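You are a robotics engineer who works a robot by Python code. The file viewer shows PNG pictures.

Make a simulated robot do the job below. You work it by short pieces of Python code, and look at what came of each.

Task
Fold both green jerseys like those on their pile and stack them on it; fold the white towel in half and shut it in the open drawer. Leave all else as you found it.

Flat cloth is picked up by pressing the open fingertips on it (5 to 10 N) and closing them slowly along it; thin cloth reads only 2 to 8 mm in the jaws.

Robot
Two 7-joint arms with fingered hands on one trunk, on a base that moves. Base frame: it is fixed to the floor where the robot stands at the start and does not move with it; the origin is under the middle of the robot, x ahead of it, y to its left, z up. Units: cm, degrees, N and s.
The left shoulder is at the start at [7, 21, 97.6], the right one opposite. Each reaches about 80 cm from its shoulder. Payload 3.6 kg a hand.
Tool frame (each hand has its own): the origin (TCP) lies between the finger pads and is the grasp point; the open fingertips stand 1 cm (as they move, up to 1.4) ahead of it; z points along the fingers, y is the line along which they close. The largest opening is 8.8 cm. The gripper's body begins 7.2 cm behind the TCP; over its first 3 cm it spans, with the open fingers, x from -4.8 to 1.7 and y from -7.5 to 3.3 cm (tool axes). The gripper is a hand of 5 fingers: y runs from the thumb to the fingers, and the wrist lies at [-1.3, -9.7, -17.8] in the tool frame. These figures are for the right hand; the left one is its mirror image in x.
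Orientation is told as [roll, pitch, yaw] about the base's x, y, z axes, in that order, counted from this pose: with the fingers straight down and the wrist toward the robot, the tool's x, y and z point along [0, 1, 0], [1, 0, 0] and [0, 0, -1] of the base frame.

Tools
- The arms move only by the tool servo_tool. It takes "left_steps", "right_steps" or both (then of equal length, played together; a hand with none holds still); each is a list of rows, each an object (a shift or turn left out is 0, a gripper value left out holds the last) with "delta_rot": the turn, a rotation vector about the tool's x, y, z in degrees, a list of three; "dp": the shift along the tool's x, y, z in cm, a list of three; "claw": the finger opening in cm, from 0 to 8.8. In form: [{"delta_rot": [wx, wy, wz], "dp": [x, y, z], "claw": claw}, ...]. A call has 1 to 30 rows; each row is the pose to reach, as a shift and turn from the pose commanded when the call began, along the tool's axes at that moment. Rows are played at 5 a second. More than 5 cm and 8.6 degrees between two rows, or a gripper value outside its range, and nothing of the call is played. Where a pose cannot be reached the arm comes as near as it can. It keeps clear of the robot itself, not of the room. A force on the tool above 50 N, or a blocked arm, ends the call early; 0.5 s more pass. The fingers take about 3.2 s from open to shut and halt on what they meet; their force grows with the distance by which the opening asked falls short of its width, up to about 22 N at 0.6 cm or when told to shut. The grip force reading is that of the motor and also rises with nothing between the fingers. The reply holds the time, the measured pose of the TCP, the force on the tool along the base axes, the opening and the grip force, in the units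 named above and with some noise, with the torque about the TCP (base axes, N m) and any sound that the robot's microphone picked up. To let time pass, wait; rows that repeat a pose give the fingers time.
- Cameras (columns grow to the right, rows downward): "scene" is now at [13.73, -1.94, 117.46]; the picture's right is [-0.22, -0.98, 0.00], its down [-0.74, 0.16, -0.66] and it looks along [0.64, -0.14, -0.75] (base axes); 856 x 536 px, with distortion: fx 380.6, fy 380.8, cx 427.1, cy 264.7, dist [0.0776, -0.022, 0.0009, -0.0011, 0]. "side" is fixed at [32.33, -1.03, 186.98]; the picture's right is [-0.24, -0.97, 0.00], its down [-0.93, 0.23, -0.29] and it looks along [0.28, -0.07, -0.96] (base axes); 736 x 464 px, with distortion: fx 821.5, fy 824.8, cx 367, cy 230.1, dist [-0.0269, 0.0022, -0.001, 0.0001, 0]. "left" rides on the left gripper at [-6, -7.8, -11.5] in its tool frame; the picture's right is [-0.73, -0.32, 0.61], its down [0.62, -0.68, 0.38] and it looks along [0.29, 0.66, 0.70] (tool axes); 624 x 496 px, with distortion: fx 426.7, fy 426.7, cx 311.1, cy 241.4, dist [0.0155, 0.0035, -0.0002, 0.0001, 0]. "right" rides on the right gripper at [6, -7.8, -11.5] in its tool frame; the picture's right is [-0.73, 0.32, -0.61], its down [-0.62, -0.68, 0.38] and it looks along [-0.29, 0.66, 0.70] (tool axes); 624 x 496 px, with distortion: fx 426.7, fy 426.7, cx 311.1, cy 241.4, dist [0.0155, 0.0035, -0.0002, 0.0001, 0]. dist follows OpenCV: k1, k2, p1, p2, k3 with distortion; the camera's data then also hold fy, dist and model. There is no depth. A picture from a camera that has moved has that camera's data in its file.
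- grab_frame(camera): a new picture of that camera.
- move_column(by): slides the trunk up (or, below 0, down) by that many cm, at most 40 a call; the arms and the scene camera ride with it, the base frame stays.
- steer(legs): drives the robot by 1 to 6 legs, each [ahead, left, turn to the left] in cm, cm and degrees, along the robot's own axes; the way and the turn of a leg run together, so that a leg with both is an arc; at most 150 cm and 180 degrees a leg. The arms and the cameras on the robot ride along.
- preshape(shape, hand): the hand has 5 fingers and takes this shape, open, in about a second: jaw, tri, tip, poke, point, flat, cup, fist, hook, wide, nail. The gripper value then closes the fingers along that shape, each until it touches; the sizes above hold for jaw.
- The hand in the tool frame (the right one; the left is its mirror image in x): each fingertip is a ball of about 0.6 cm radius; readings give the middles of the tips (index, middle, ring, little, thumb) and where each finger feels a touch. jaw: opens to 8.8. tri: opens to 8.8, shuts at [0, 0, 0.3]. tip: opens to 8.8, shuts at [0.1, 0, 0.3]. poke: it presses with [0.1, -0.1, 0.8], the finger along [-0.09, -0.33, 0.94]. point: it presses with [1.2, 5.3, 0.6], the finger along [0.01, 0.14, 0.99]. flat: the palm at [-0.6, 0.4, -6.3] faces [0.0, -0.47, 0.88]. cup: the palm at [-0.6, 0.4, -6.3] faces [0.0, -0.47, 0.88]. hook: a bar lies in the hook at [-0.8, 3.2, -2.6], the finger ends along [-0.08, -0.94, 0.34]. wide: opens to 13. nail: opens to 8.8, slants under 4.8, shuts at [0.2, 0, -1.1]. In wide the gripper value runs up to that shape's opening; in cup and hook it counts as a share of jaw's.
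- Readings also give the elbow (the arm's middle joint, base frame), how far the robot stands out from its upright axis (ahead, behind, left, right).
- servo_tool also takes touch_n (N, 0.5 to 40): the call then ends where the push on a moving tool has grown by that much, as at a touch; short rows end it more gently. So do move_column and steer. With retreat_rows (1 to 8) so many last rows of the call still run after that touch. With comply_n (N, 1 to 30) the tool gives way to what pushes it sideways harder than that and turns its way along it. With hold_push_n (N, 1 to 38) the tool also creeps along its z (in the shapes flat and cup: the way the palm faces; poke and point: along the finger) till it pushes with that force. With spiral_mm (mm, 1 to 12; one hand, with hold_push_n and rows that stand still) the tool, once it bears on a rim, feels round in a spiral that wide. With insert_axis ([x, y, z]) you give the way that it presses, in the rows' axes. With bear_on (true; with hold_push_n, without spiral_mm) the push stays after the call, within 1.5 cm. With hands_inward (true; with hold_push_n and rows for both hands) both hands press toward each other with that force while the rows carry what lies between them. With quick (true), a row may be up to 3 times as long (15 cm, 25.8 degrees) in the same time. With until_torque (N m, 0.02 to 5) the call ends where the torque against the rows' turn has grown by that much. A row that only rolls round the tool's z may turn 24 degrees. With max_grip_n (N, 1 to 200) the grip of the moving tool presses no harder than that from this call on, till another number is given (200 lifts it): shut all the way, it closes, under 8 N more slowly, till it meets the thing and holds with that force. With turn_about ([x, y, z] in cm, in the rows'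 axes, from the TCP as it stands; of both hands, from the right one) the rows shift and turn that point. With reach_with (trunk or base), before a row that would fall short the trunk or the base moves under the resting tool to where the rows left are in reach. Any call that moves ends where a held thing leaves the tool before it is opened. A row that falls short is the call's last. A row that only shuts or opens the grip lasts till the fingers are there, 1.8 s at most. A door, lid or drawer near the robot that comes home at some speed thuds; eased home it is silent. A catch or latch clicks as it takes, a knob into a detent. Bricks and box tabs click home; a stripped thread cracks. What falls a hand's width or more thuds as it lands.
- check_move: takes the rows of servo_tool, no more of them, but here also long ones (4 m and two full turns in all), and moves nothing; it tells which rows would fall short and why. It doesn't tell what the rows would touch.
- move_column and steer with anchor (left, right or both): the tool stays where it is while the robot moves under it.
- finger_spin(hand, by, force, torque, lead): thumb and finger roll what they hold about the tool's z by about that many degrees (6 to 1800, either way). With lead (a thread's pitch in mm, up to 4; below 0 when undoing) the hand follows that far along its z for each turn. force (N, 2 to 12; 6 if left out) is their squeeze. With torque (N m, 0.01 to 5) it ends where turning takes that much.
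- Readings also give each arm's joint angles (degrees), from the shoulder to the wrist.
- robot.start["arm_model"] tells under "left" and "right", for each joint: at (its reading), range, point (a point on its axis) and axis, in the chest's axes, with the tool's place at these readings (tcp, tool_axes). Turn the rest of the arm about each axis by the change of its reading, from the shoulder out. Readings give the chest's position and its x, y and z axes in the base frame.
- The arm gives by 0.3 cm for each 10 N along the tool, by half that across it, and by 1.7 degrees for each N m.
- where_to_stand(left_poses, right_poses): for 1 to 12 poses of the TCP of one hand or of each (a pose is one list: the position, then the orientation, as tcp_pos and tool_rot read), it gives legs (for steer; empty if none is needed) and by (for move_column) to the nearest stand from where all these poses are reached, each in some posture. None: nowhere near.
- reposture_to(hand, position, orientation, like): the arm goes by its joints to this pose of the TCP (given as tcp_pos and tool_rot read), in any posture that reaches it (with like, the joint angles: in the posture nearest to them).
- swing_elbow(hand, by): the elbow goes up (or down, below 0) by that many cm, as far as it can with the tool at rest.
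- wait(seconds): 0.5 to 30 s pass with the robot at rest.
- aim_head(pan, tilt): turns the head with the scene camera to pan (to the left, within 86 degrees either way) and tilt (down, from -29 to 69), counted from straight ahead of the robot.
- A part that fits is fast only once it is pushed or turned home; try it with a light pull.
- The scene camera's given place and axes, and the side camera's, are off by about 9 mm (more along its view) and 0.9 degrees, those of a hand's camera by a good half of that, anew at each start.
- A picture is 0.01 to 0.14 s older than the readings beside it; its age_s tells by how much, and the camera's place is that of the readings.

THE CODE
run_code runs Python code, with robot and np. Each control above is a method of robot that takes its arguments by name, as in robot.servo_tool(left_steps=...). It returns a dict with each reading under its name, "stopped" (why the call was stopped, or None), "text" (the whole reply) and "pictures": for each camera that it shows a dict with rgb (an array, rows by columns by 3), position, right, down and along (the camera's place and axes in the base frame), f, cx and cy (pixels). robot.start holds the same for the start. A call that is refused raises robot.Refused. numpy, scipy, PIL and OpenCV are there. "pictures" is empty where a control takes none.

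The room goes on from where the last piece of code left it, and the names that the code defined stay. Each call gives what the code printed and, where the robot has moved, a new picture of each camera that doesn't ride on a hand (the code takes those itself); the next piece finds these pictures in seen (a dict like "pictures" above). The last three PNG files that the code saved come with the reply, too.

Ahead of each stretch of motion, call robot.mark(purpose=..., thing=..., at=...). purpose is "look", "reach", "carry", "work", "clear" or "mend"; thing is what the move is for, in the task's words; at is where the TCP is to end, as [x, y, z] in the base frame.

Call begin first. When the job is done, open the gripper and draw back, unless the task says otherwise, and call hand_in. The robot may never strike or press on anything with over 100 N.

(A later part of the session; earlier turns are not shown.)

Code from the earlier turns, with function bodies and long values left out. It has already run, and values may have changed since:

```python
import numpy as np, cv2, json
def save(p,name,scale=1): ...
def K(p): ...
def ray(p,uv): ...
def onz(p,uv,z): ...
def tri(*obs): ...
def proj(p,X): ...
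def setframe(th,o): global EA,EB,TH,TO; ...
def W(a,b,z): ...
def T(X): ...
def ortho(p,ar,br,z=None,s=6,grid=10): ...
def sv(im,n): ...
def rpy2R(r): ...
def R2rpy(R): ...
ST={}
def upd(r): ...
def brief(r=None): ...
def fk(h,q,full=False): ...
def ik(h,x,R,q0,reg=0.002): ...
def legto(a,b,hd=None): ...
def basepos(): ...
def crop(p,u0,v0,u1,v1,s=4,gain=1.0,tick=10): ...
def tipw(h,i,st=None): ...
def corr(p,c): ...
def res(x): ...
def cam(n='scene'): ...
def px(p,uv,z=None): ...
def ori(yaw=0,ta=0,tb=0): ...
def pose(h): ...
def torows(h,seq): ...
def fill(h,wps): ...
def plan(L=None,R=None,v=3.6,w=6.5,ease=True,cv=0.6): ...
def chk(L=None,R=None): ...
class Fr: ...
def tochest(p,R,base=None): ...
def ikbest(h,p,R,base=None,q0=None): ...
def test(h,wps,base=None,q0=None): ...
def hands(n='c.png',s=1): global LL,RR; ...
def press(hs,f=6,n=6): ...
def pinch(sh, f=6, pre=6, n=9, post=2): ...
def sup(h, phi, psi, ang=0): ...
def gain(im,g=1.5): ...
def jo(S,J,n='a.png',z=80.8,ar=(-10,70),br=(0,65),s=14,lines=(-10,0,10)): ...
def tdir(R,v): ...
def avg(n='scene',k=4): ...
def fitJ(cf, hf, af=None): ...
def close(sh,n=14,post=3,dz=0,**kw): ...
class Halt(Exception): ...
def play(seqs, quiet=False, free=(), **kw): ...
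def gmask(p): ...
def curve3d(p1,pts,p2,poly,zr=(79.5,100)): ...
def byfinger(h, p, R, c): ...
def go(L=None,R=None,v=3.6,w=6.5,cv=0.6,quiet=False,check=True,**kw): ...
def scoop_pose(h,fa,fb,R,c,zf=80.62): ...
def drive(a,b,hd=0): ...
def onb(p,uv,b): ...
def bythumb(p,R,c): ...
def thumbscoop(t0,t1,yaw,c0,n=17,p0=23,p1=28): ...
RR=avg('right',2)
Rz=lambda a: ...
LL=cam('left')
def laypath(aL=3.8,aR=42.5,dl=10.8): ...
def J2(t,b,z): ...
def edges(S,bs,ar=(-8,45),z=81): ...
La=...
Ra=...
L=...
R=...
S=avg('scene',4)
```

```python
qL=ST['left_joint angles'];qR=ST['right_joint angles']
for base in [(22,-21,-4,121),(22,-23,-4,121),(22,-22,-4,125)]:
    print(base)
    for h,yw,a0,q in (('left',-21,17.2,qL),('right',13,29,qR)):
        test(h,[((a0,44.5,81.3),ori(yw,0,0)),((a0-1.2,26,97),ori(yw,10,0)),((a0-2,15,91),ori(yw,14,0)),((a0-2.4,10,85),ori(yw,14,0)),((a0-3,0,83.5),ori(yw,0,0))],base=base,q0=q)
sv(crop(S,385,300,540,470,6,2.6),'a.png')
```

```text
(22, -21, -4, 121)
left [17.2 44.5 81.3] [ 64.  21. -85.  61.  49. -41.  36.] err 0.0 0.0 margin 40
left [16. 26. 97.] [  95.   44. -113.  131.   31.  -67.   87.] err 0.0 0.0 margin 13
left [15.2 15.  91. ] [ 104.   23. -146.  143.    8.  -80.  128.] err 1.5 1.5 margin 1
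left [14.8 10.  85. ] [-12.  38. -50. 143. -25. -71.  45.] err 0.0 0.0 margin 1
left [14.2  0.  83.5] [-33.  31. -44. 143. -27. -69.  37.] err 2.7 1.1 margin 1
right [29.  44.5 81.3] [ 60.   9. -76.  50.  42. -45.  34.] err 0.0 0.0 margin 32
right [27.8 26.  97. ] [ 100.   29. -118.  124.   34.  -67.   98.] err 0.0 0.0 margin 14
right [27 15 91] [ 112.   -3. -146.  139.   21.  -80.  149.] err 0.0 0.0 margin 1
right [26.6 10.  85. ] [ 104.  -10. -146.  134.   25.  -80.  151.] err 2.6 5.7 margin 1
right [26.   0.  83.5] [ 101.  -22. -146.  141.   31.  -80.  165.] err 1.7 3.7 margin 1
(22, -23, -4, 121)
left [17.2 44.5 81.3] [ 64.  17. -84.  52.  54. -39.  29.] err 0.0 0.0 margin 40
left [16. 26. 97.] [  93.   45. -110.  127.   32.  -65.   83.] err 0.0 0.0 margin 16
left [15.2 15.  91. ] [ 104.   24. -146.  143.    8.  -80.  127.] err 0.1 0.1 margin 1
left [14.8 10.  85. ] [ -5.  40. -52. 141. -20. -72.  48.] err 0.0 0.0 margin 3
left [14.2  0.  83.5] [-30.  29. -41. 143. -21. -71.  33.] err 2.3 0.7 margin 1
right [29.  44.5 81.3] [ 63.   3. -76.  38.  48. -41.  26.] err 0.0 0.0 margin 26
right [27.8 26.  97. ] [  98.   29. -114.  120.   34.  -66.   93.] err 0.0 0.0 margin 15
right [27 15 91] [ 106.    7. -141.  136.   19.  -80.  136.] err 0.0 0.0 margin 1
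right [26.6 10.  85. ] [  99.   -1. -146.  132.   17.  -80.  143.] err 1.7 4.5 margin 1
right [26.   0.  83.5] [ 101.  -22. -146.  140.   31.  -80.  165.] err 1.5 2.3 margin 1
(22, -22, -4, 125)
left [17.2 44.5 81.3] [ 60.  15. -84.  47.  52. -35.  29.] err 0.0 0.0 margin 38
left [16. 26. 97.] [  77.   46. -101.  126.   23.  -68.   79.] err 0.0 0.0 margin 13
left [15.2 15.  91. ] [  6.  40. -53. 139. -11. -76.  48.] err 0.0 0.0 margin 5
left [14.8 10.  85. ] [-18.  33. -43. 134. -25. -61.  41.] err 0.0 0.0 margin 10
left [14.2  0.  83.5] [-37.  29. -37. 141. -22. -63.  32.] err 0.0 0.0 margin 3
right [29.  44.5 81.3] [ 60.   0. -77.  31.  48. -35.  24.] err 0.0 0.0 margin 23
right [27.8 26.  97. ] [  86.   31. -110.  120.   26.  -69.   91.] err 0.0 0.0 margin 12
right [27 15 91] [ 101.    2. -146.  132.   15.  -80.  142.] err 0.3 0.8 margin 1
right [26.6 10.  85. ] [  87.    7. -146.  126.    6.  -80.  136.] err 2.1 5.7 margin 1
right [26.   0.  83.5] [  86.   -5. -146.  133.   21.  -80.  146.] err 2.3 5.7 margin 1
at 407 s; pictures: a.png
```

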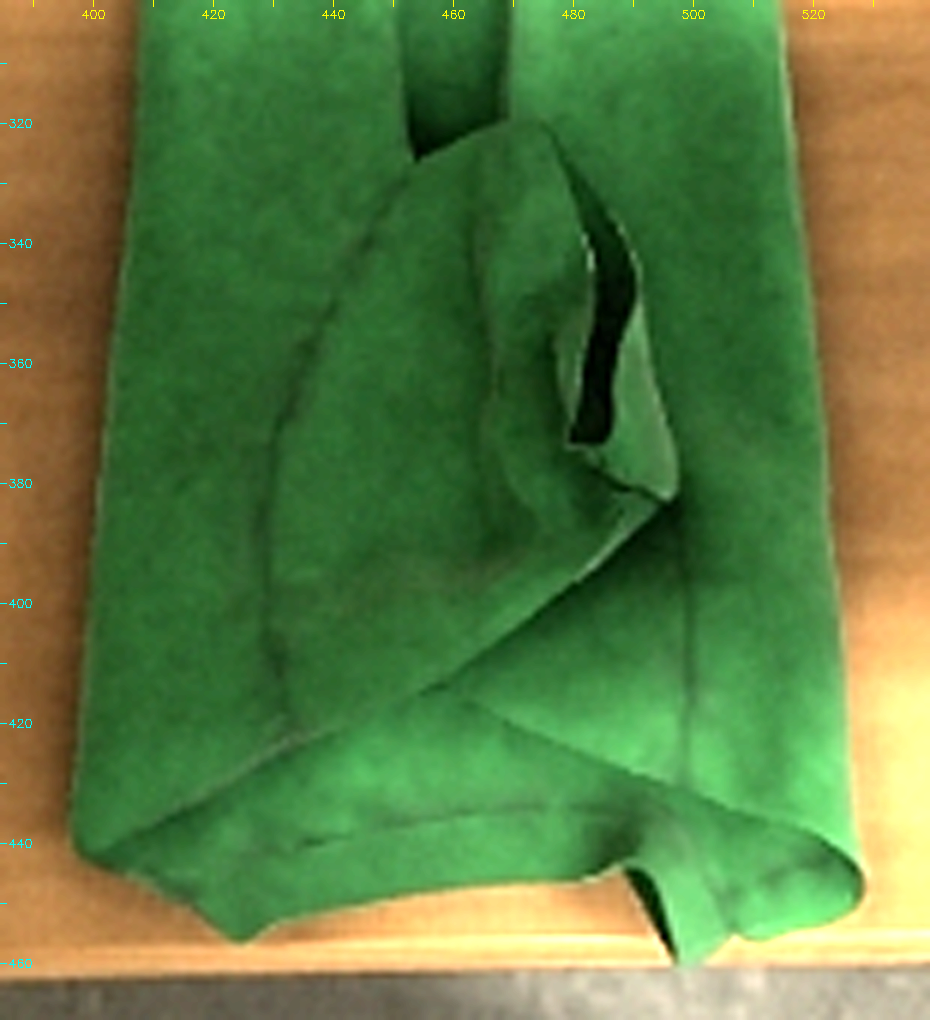

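```python
robot.mark(purpose="work",thing="smooth the left cuff of the second green jersey",at=W(28,11.5,83.2).tolist())
Rw=ori(-92,0,8)
L=[((13,24,90),ori(-68,0,3),3.6),((17,13.5,84.2),Rw,2.6),((21,12.4,83.2),Rw,2.6),((28,11.3,83.1),Rw,2.6),((29,15,89),ori(-80,0,4),3.2),((22,28,92),ori(-45,0,0),5.0)]
R=[((47,29,94),ori(6,0,0),5.2),((48,29,93.5),ori(5,0,0),5.2),((48,29,93.5),ori(5,0,0),5.2),((48,29,93.5),ori(5,0,0),5.2),((47,29,93),ori(4,0,0),5.3),((44,28,92),ori(2,0,0),5.5)]
go(L=L,v=3.0,free=('left','right'))
robot.mark(purpose="reach",thing="hem of the second green jersey",at=W(17.2,44.5,81.4).tolist())
drive(22,-21,-4)
upd(robot.aim_head(pan=3,tilt=55))
S=avg('scene',4);sv(gain(ortho(S,(0,45),(-3,53),z=81,s=18,grid=5),1.9),'a.png');edges(S,[3,5,10,13,20,25,30,35,40,45,47]);brief()
```

```text
t 411.9 stop None base [7.82, 2.3, 57.4] chest z 120.96
  left T [22.08 28.01 91.94] rot [0.1, 0.1, 27.3] F [-0.2, 0.2, 0.1] gap 4.94 gf 0.0 q [69.8, 41.2, -87.5, 115.0, 43.1, -61.5, 52.1]
  right T [46.1  28.86 94.09] rot [-0.2, 0.1, 80.3] F [-0.3, 0.4, -0.2] gap 5.06 gf 0.1 q [59.9, 49.0, -66.7, 103.8, 52.8, -61.6, 31.2]
  rows 23 err {'left': 0.1}
base (array([ 22.  , -20.85]), np.float64(-3.700000000000003)) None
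3 (np.float64(11.4), np.float64(29.4)); 5 (np.float64(11.2), np.float64(29.6)); 10 (np.float64(11.6), np.float64(30.1)); 13 (np.float64(11.8), np.float64(30.5)); 20 (np.float64(12.3), np.float64(30.9)); 25 (np.float64(12.6), np.float64(31.2)); 30 (np.float64(12.9), np.float64(31.7)); 35 (np.float64(13.3), np.float64(32.1)); 40 (np.float64(18.4), np.float64(32.5)); 45 (np.float64(22.2), np.float64(33.0)); 47 (np.float64(21.5), np.float64(33.0)); 
t 414.6 stop None base [14.71, 0.5, 68.8] chest z 120.96
  left T [19.41 28.69 91.95] rot [0.1, 0.1, 38.5] F [-0.8, 0.3, -0.5] gap 4.94 gf 0.0 q [69.8, 41.1, -87.5, 115.1, 43.1, -61.5, 52.1]
  right T [42.79 34.22 94.09] rot [-0.2, 0.1, 91.5] F [0.0, 0.4, 0.1] gap 5.06 gf 0.1 q [59.9, 49.0, -66.7, 103.8, 52.8, -61.6, 31.2]
at 415 s; pictures: scene, side, a.png
```

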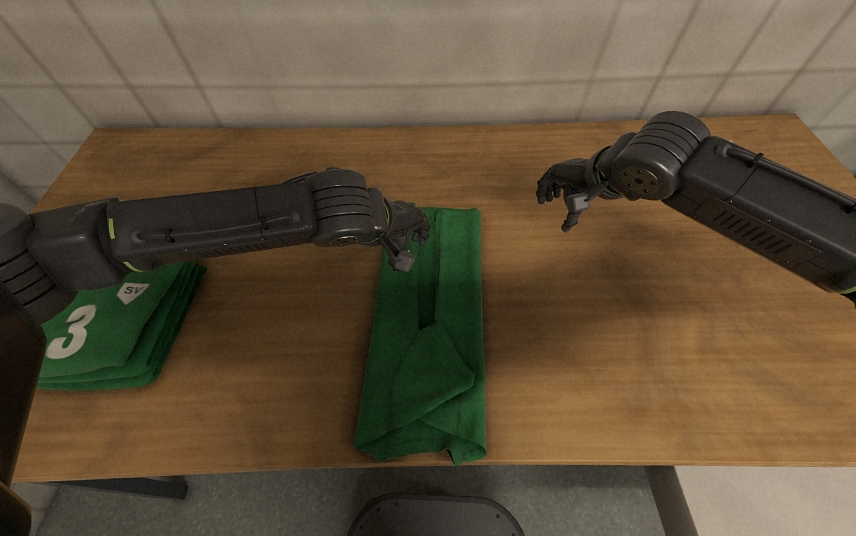

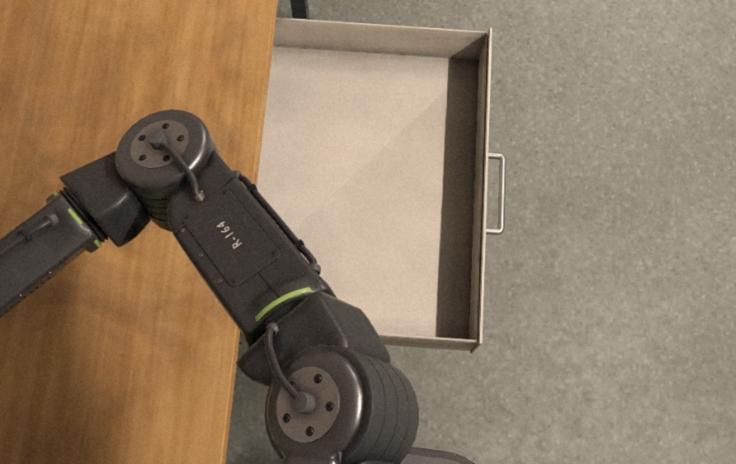

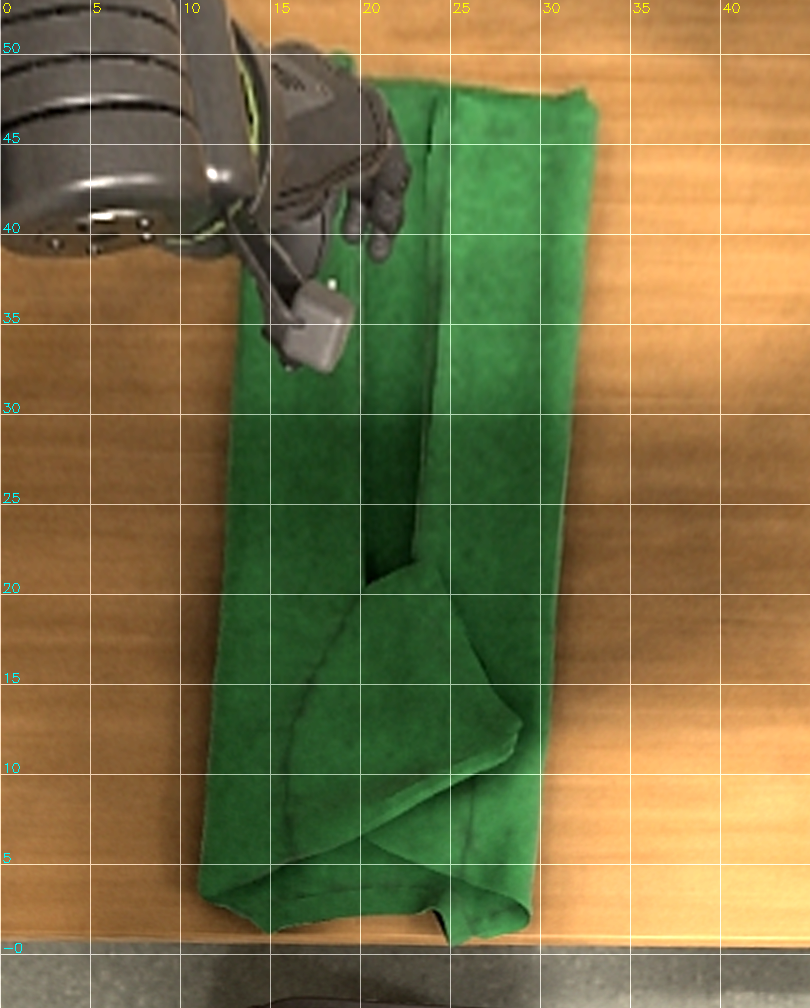

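```python
RLh=ori(-20,0,0);RRh=ori(12,0,0)
go(L=[((17.5,40,88),ori(-24,0,0),5.5),((17.3,44.4,82.6),RLh,5.5)],R=[((32,41,88.5),ori(14,0,0),5.5),((28.9,43.1,82.6),RRh,5.5)],v=2.8,free=('left','right'))
hands('b.png',1.3)
sv(np.hstack([gain(ortho(LL,(12,32),(35,55),z=81.2,s=30,grid=2),1.5),gain(ortho(RR,(16,36),(35,55),z=81.2,s=30,grid=2),1.3)]),'a.png')
```

```text
t 417.1 stop None base [14.71, 0.5, 68.8] chest z 120.96
  left T [17.23 44.42 82.6 ] rot [0.0, -0.1, 52.3] F [-0.4, -0.5, 0.0] gap 5.62 gf 0.1 q [65.4, 23.9, -86.8, 66.9, 47.0, -44.0, 41.6]
  right T [28.86 43.1  82.62] rot [-0.2, 0.2, 84.8] F [-0.1, 0.7, 0.6] gap 5.35 gf 0.1 q [58.2, 13.6, -73.1, 62.9, 36.0, -52.4, 39.4]
  rows 10 err {'left': 0.07, 'right': 0.04}
at 417 s; pictures: scene, side, b.png, a.png
```

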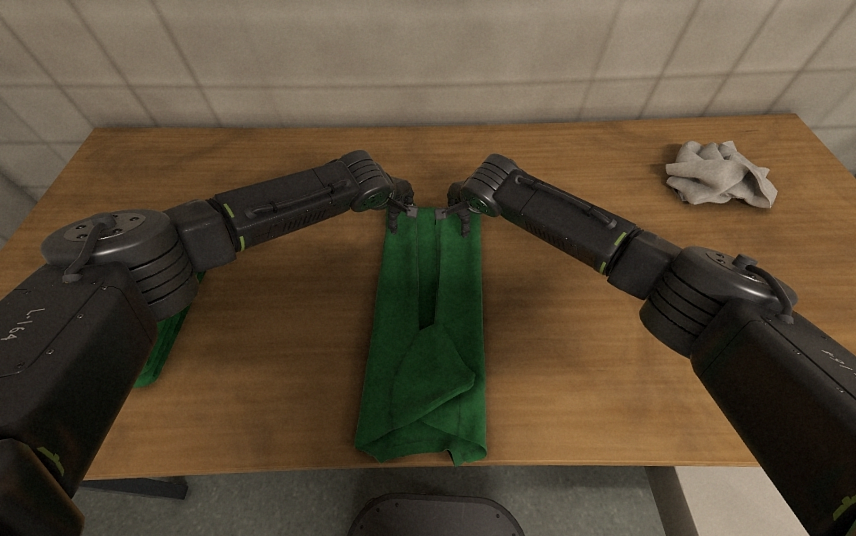

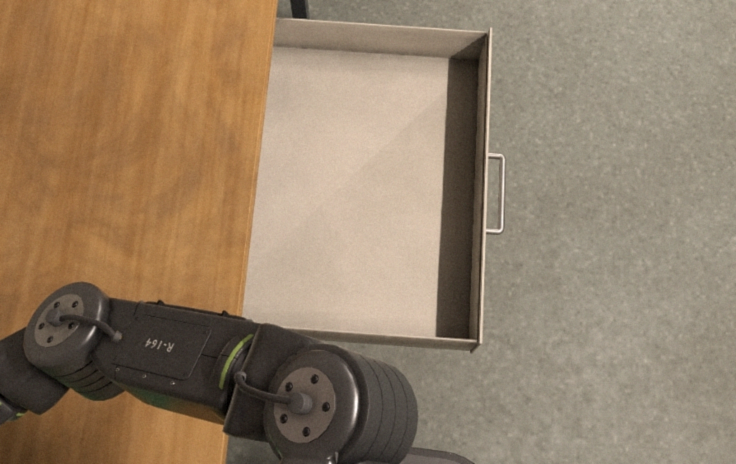

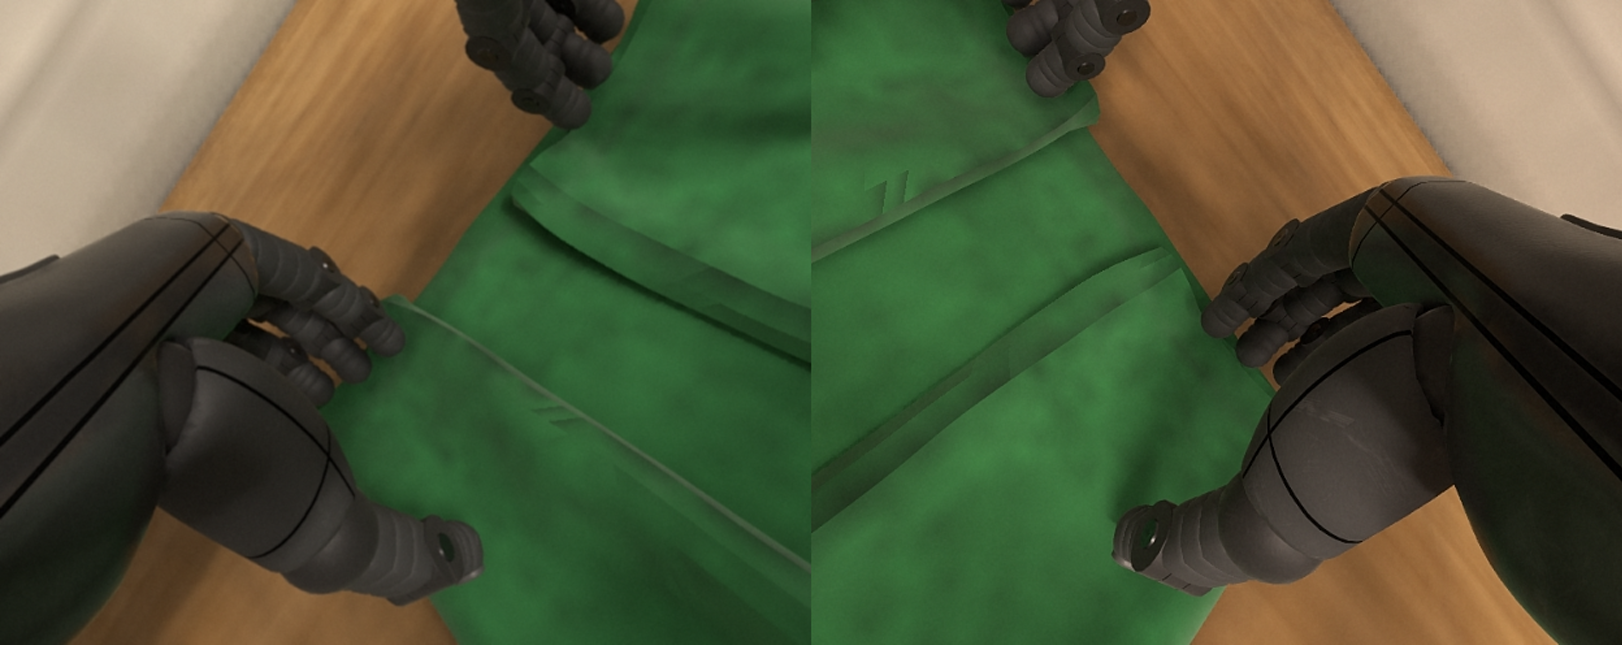

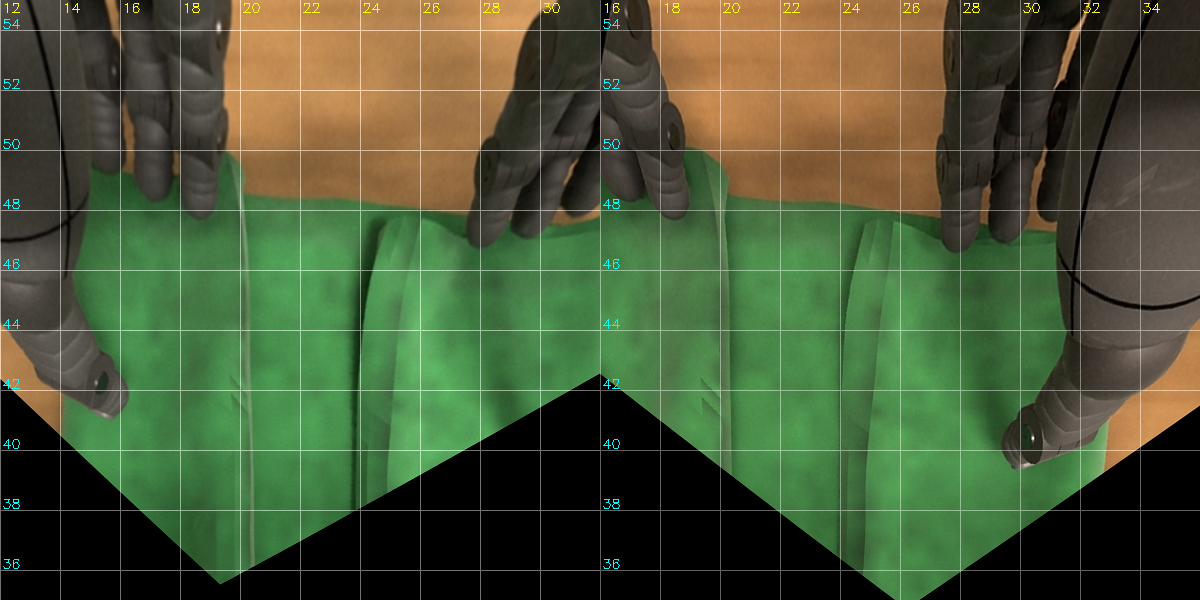

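```python
go(L=[((17.4,43.9,82.0),RLh,5.5)],R=[((28.7,42.5,82.0),RRh,5.5)],v=1.5,free=('left','right'),quiet=True)
r=pinch({'left':-1,'right':-1},f=7,pre=6,n=17,post=3)
hands('b.png',1.3)
assert min(r['left_gripper_force'],r['right_gripper_force'])>10
pl,_=pose('left');pr,_=pose('right');print(pl,pr)
robot.mark(purpose="work",thing="fold the second green jersey in half",at=W(pl[0]-2.4,10.3,85).tolist())
ax=np.array([0.075,1,0])
arc=[(-1,85.8,3),(-4.3,91,8),(-9.5,95,12)]
go(L=[(np.r_[(pl+ax*d)[:2],z],ori(-20,t,0),0) for d,z,t in arc],R=[(np.r_[(pr+ax*d)[:2],z],ori(12,t,0),0) for d,z,t in arc],v=2.0)
S=avg('scene',3);sv(crop(S,300,130,560,480,3,2.0),'a.png');hands('c.png',1.3)
```

```text
t 424.0 stop None base [14.71, 0.49, 68.9] chest z 120.96
  left T [16.71 41.35 81.39] rot [-0.2, -0.6, 52.7] F [3.1, 1.5, 6.8] gap 0.86 gf 21.8 q [62.1, 27.9, -86.3, 75.4, 40.1, -45.7, 48.2]
  right T [29.   39.87 81.3 ] rot [0.3, -0.8, 84.5] F [-3.3, 3.2, 7.1] gap 0.96 gf 22.2 q [53.8, 18.0, -73.1, 72.5, 30.3, -54.0, 45.3]
[16.71 41.35 81.39] [29.   39.87 81.3 ]
t 427.2 stop None base [14.71, 0.5, 68.8] chest z 120.94
  left T [15.89 31.93 94.67] rot [4.3, -10.5, 52.1] F [0.8, -0.1, -0.1] gap 0.67 gf 22.5 q [65.7, 44.4, -82.4, 119.7, 26.0, -69.9, 64.7]
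  right T [28.43 30.47 94.67] rot [-2.4, -11.2, 84.6] F [-0.4, 1.1, -0.4] gap 0.77 gf 21.7 q [56.1, 31.6, -72.6, 116.5, 20.0, -79.0, 61.6]
  rows 11 err {'left': 0.35, 'right': 0.37}
at 427 s; pictures: scene, side, b.png, a.png, c.png
```

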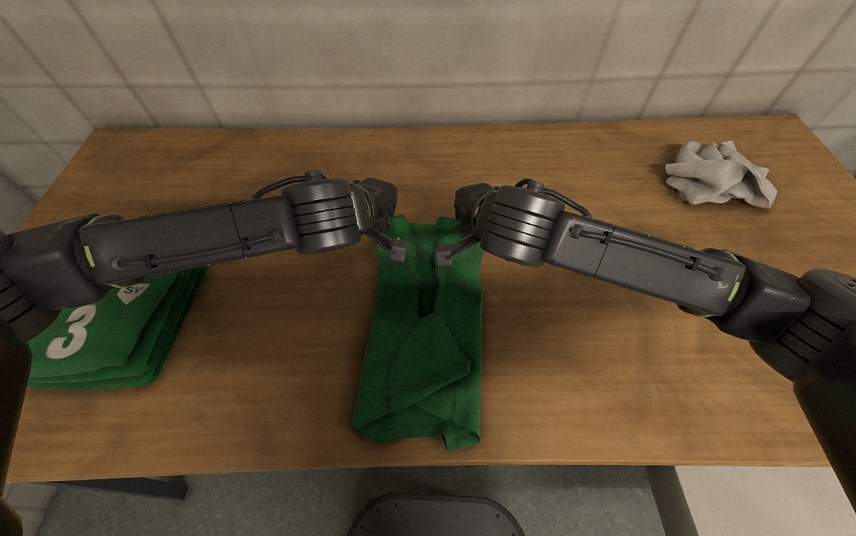

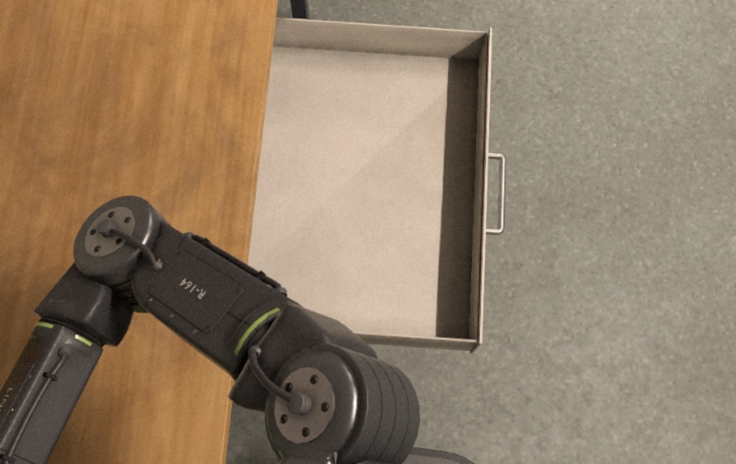

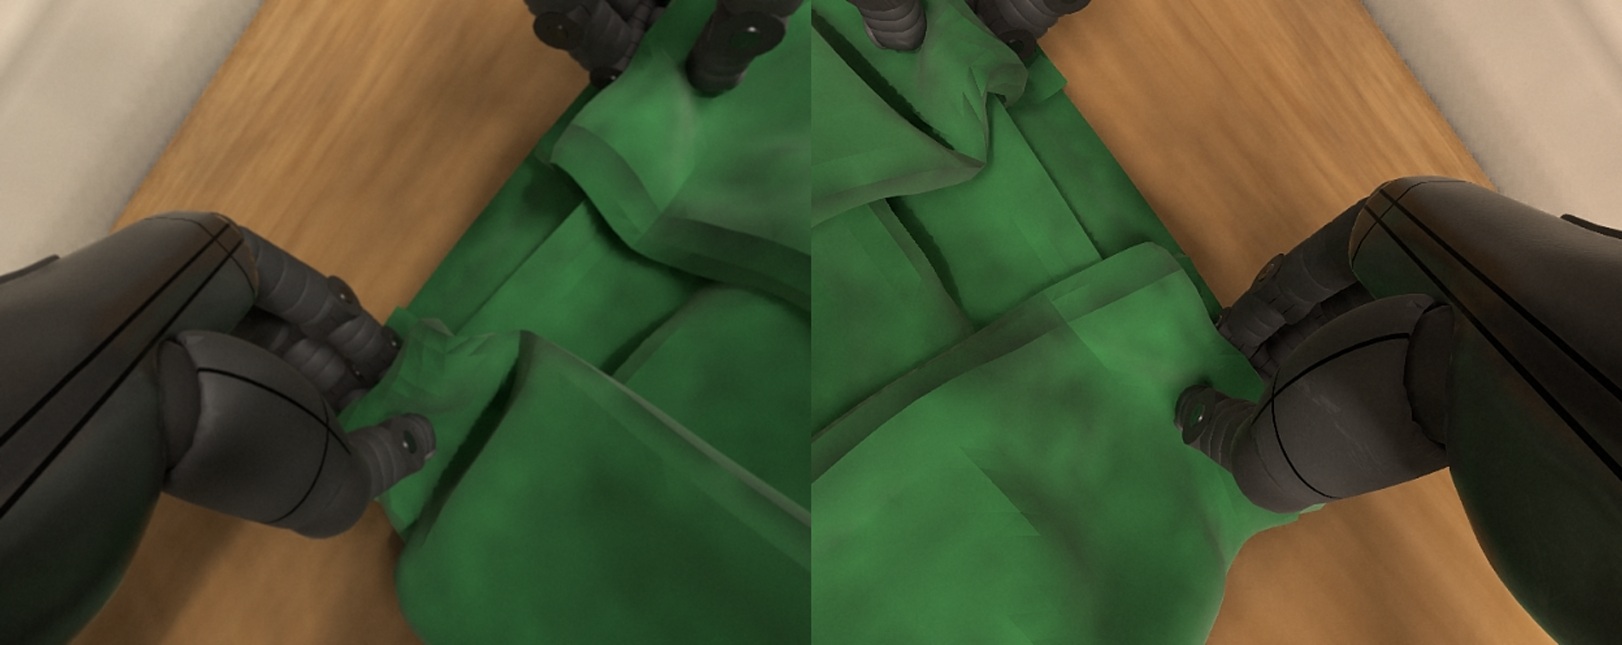

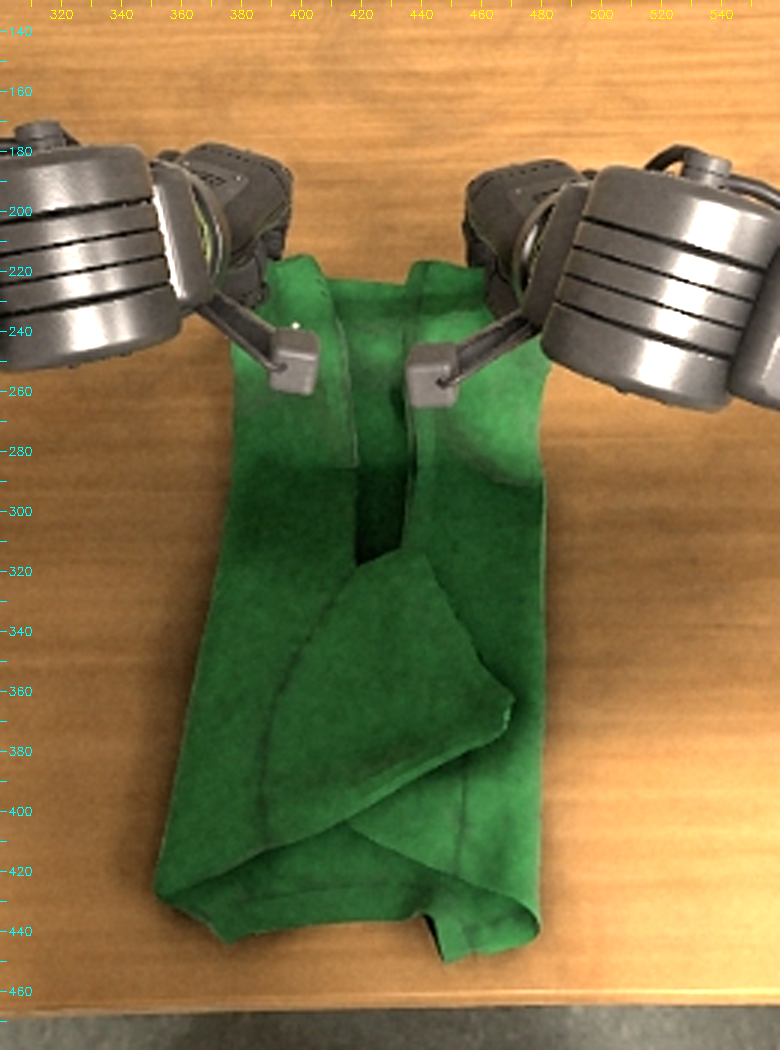

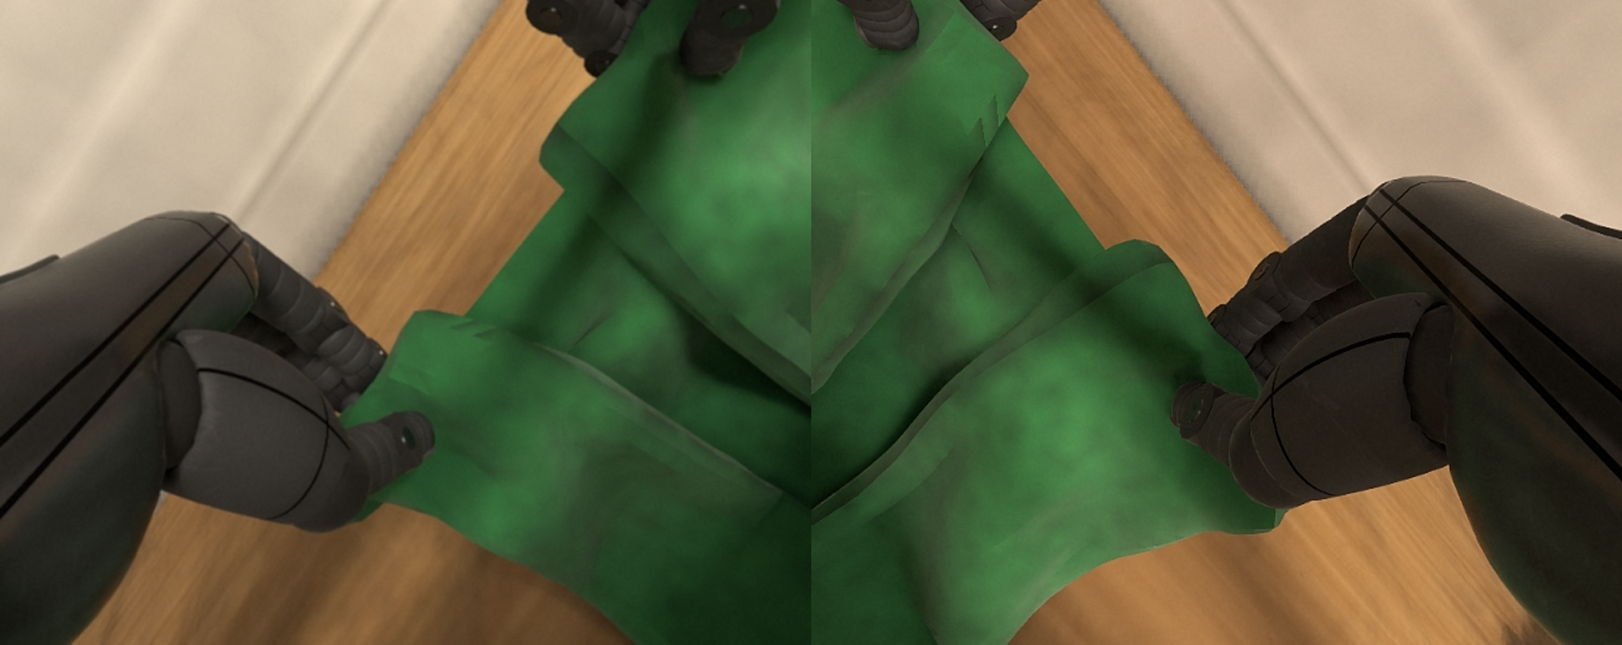

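```python
c1=px(S,(375,443),80.6);c2=px(S,(449,450),80.6);print(c1,c2,px(S,(351,427),81),px(S,(479,437),81));edges(S,[6,10,15,20,25])
qL=ST['left_joint angles'];qR=ST['right_joint angles']
for base in [(21.2,-33,-4,121),(21.2,-33,-4,126)]:
    print(base)
    for h,yw,a0,q in (('left',-20,14.3,qL),('right',12,26.7,qR)):
        test(h,[((a0+.4,16,91),ori(yw,14,0)),((a0,13,85),ori(yw,14,0)),((a0-1,1,83.5),ori(yw,0,0)),((a0-1,1,90),ori(yw,0,0))],base=base,q0=q)
```

```text
[13.89  3.58 80.6 ] [24.33  2.42 80.6 ] [10.36  5.7  81.  ] [28.65  3.9  81.  ]
6 (np.float64(10.4), np.float64(28.8)); 10 (np.float64(10.8), np.float64(29.3)); 15 (np.float64(11.3), np.float64(30.1)); 20 (np.float64(12.0), np.float64(30.6)); 25 (np.float64(12.5), np.float64(31.2)); 
(21.2, -33, -4, 121)
left [14.7 16.  91. ] [  74.   46. -103.  124.   14.  -67.   82.] err 0.0 0.0 margin 14
left [14.3 13.  85. ] [ 53.  46. -92. 123.   1. -67.  78.] err 0.0 0.0 margin 14
left [13.3  1.  83.5] [  59.   49. -109.  137.    7.  -75.   89.] err 0.0 0.0 margin 6
left [13.3  1.  90. ] [  91.   41. -129.  143.   21.  -73.  106.] err 1.3 0.8 margin 1
right [27.1 16.  91. ] [ 68.  33. -95. 117.  15. -73.  81.] err 0.0 0.0 margin 8
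right [26.7 13.  85. ] [  62.   32. -101.  116.    4.  -72.   87.] err 0.0 0.0 margin 9
right [25.7  1.  83.5] [  86.   17. -132.  129.   20.  -76.  120.] err 0.0 0.0 margin 5
right [25.7  1.  90. ] [ 103.   13. -134.  137.   31.  -72.  129.] err 0.0 0.0 margin 7
(21.2, -33, -4, 126)
left [14.7 16.  91. ] [ 56.  45. -91. 118.   6. -65.  76.] err 0.0 0.0 margin 16
left [14.3 13.  85. ] [ 34.  43. -77. 115.  -6. -61.  69.] err 0.0 0.0 margin 20
left [13.3  1.  83.5] [ 16.  47. -69. 129.  -1. -70.  63.] err 0.0 0.0 margin 11
left [13.3  1.  90. ] [ 51.  51. -98. 139.   9. -78.  82.] err 0.0 0.0 margin 3
right [27.1 16.  91. ] [ 56.  32. -90. 112.   6. -69.  76.] err 0.0 0.0 margin 12
right [26.7 13.  85. ] [ 28.  28. -69. 108.  -9. -65.  61.] err 0.0 0.0 margin 16
right [25.7  1.  83.5] [  6.  24. -57. 121.  -8. -77.  47.] err 0.0 0.0 margin 4
right [25.7  1.  90. ] [-21. -13. -27. 131. -20. -79.  -3.] err 0.0 0.0 margin 2
at 427 s; pictures: none, as the robot has not moved
```

```python
drive(20.7,-33.3,-4.5)
pl,Rl=pose('left');pr,Rr=pose('right');print(pl,pr)
L=[((14.4,16.3,91),ori(-21,15,0),0),((14.2,14.2,86.5),ori(-21,16,0),0)]
R=[((26.8,14.9,91),ori(11,15,0),0),((26.6,12.8,86.5),ori(11,16,0),0)]
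go(L,R,v=1.8)
upd(robot.aim_head(pan=0,tilt=48))
S=avg('scene',3);sv(gain(ortho(S,(0,45),(-3,40),z=81.2,s=20,grid=5),1.9),'a.png');hands('c.png',1.3)
```

```text
base (array([ 20.6 , -32.67]), np.float64(-4.400000000000006)) None
[15.16 19.95 94.62] [27.75 18.35 94.61]
t 431.6 stop None base [9.83, -10.35, 68.1] chest z 120.9
  left T [14.22 14.08 86.52] rot [5.7, -14.7, 50.7] F [-0.5, -0.1, 0.2] gap 0.67 gf 21.7 q [52.2, 47.1, -89.3, 124.4, 1.3, -68.2, 75.0]
  right T [26.62 12.7  86.55] rot [-3.2, -15.5, 83.7] F [-0.8, 1.0, 0.6] gap 0.74 gf 22.0 q [43.9, 32.6, -81.3, 119.6, -2.1, -76.5, 71.2]
  rows 8 err {'left': 0.13, 'right': 0.11}
at 433 s; pictures: scene, side, a.png, c.png
```

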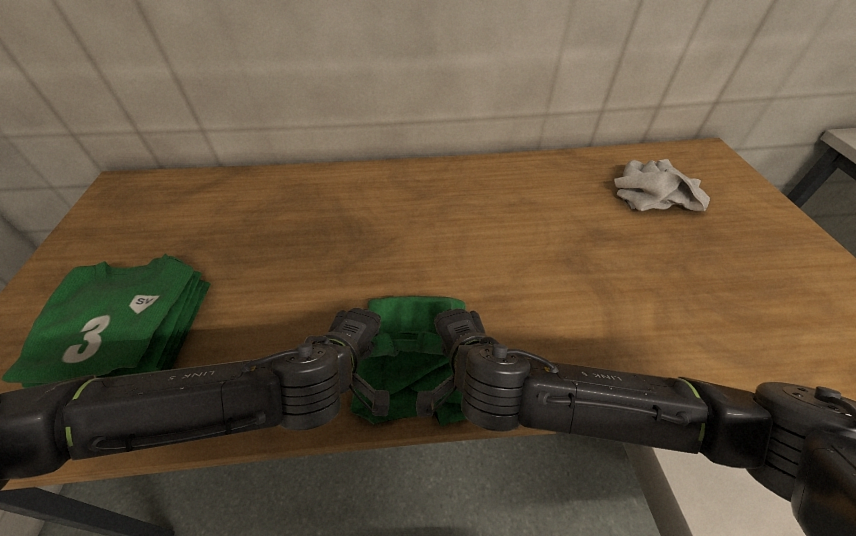

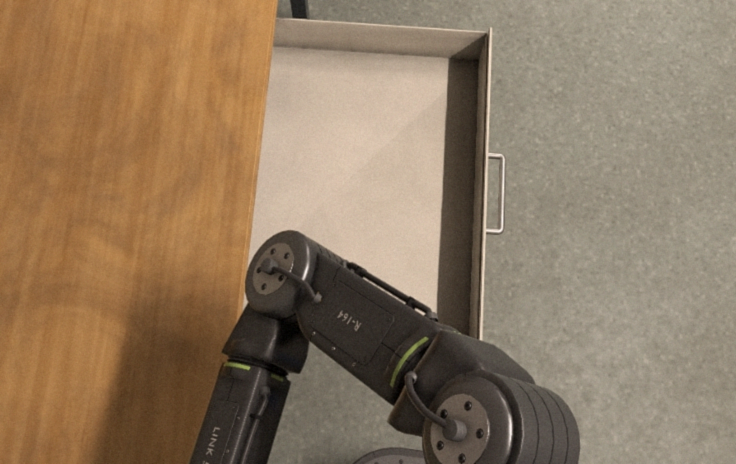

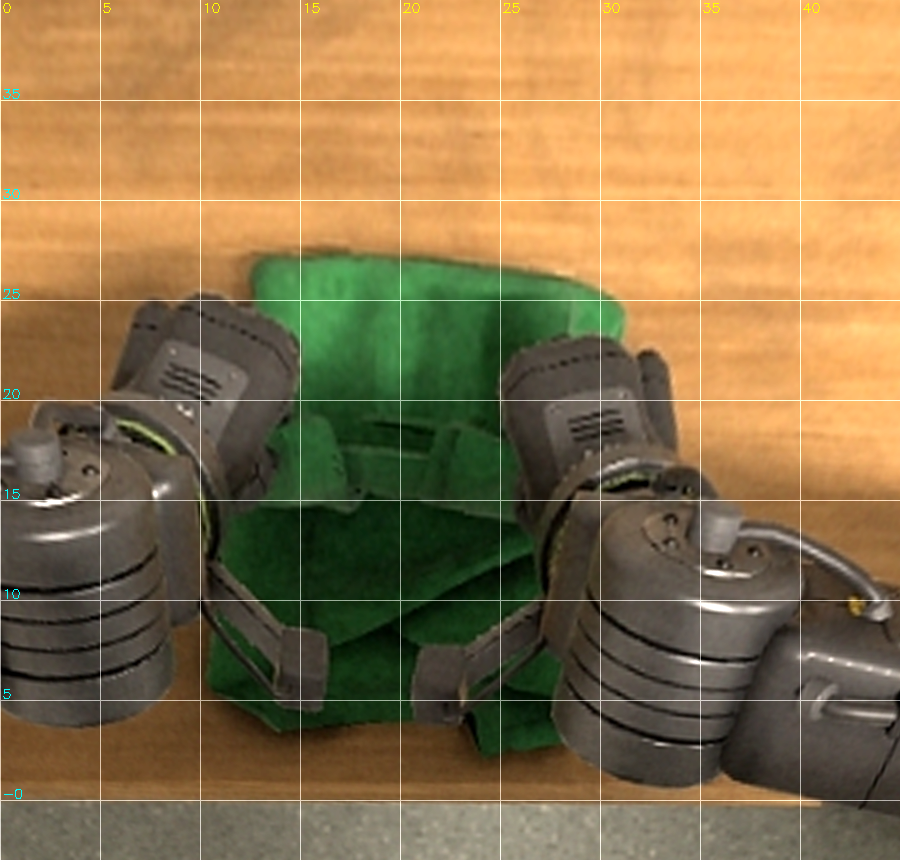

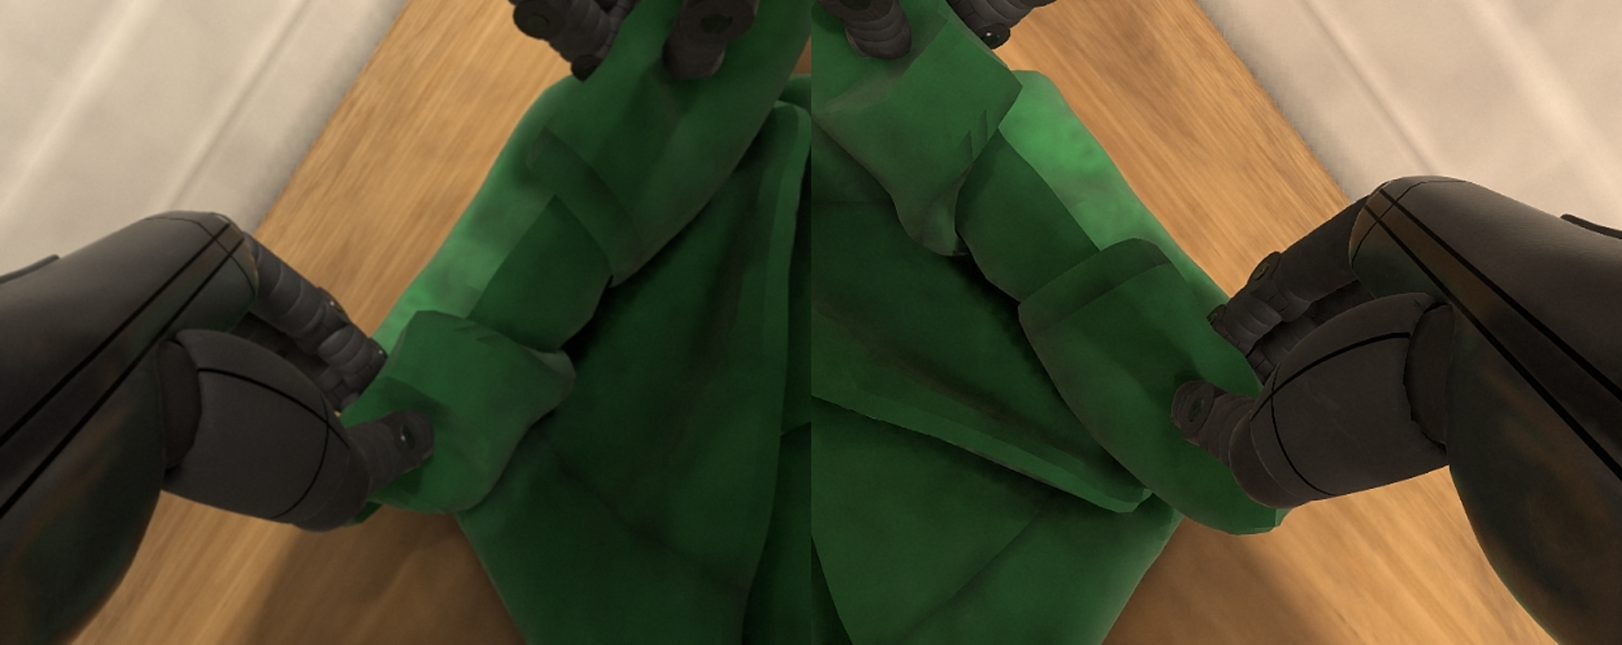

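```python
robot.mark(purpose="clear",thing="hem of the second green jersey",at=W(13,2,83.3).tolist())
L=[((14.3,14.7,84.4),ori(-22,6,0),0),((14.0,12.9,84.0),ori(-22,0,0),3.6)]
R=[((26.7,13.3,84.4),ori(11,6,0),0),((26.6,11.5,84.0),ori(11,0,0),3.6)]
L2=[((13.7,7.5,83.5),ori(-24,-3,0),3.6),((13.2,1.8,83.3),ori(-25,-6,0),3.6),((9,4,89),ori(-28,-8,0),4),((4,17,93),ori(-25,-8,0),4.6)]
R2=[((25.8,6,83.5),ori(13,-3,0),3.6),((25,0.4,83.3),ori(14,-6,0),3.6),((30,3,89),ori(17,-8,0),4),((38,15,93),ori(14,-8,0),4.6)]
chk(L+L2,R+R2)
go(L,R,v=1.2,w=4,quiet=True,free=('left','right'));hands('b.png')
go(L2,R2,v=2.0,free=('left','right'))
S=avg('scene',4);sv(gain(ortho(S,(0,45),(-3,40),z=82,s=20,grid=5),1.9),'a.png');hands('c.png',1.3)
```

```text
every row is in reach
left fingertips at the last pose, as now bent (base frame): [[9.9, 42.8, 92.5], [9.0, 43.3, 92.5], [7.5, 44.0, 92.7], [6.8, 44.9, 93.7], [9.0, 41.7, 93.1]]
right fingertips at the last pose, as now bent (base frame): [[40.3, 31.3, 92.5], [41.7, 31.0, 92.5], [43.1, 30.4, 92.9], [44.4, 30.6, 93.8], [40.6, 30.0, 93.1]]
t 439.9 stop None base [9.83, -10.35, 68.1] chest z 121.0
  left T [ 4.02 17.04 93.  ] rot [-3.7, 7.4, 47.0] F [-0.3, -0.6, -0.5] gap 4.49 gf 0.0 q [69.3, 62.6, -82.6, 116.1, 61.2, -58.1, 39.2]
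  right T [37.98 14.98 93.08] rot [1.5, 7.7, 86.6] F [-0.7, 0.6, -0.5] gap 4.46 gf 0.0 q [92.0, 48.5, -109.5, 115.8, 57.1, -55.2, 61.8]
  rows 20 err {'left': 0.04, 'right': 0.09}
at 440 s; pictures: scene, side, b.png, a.png, c.png
```

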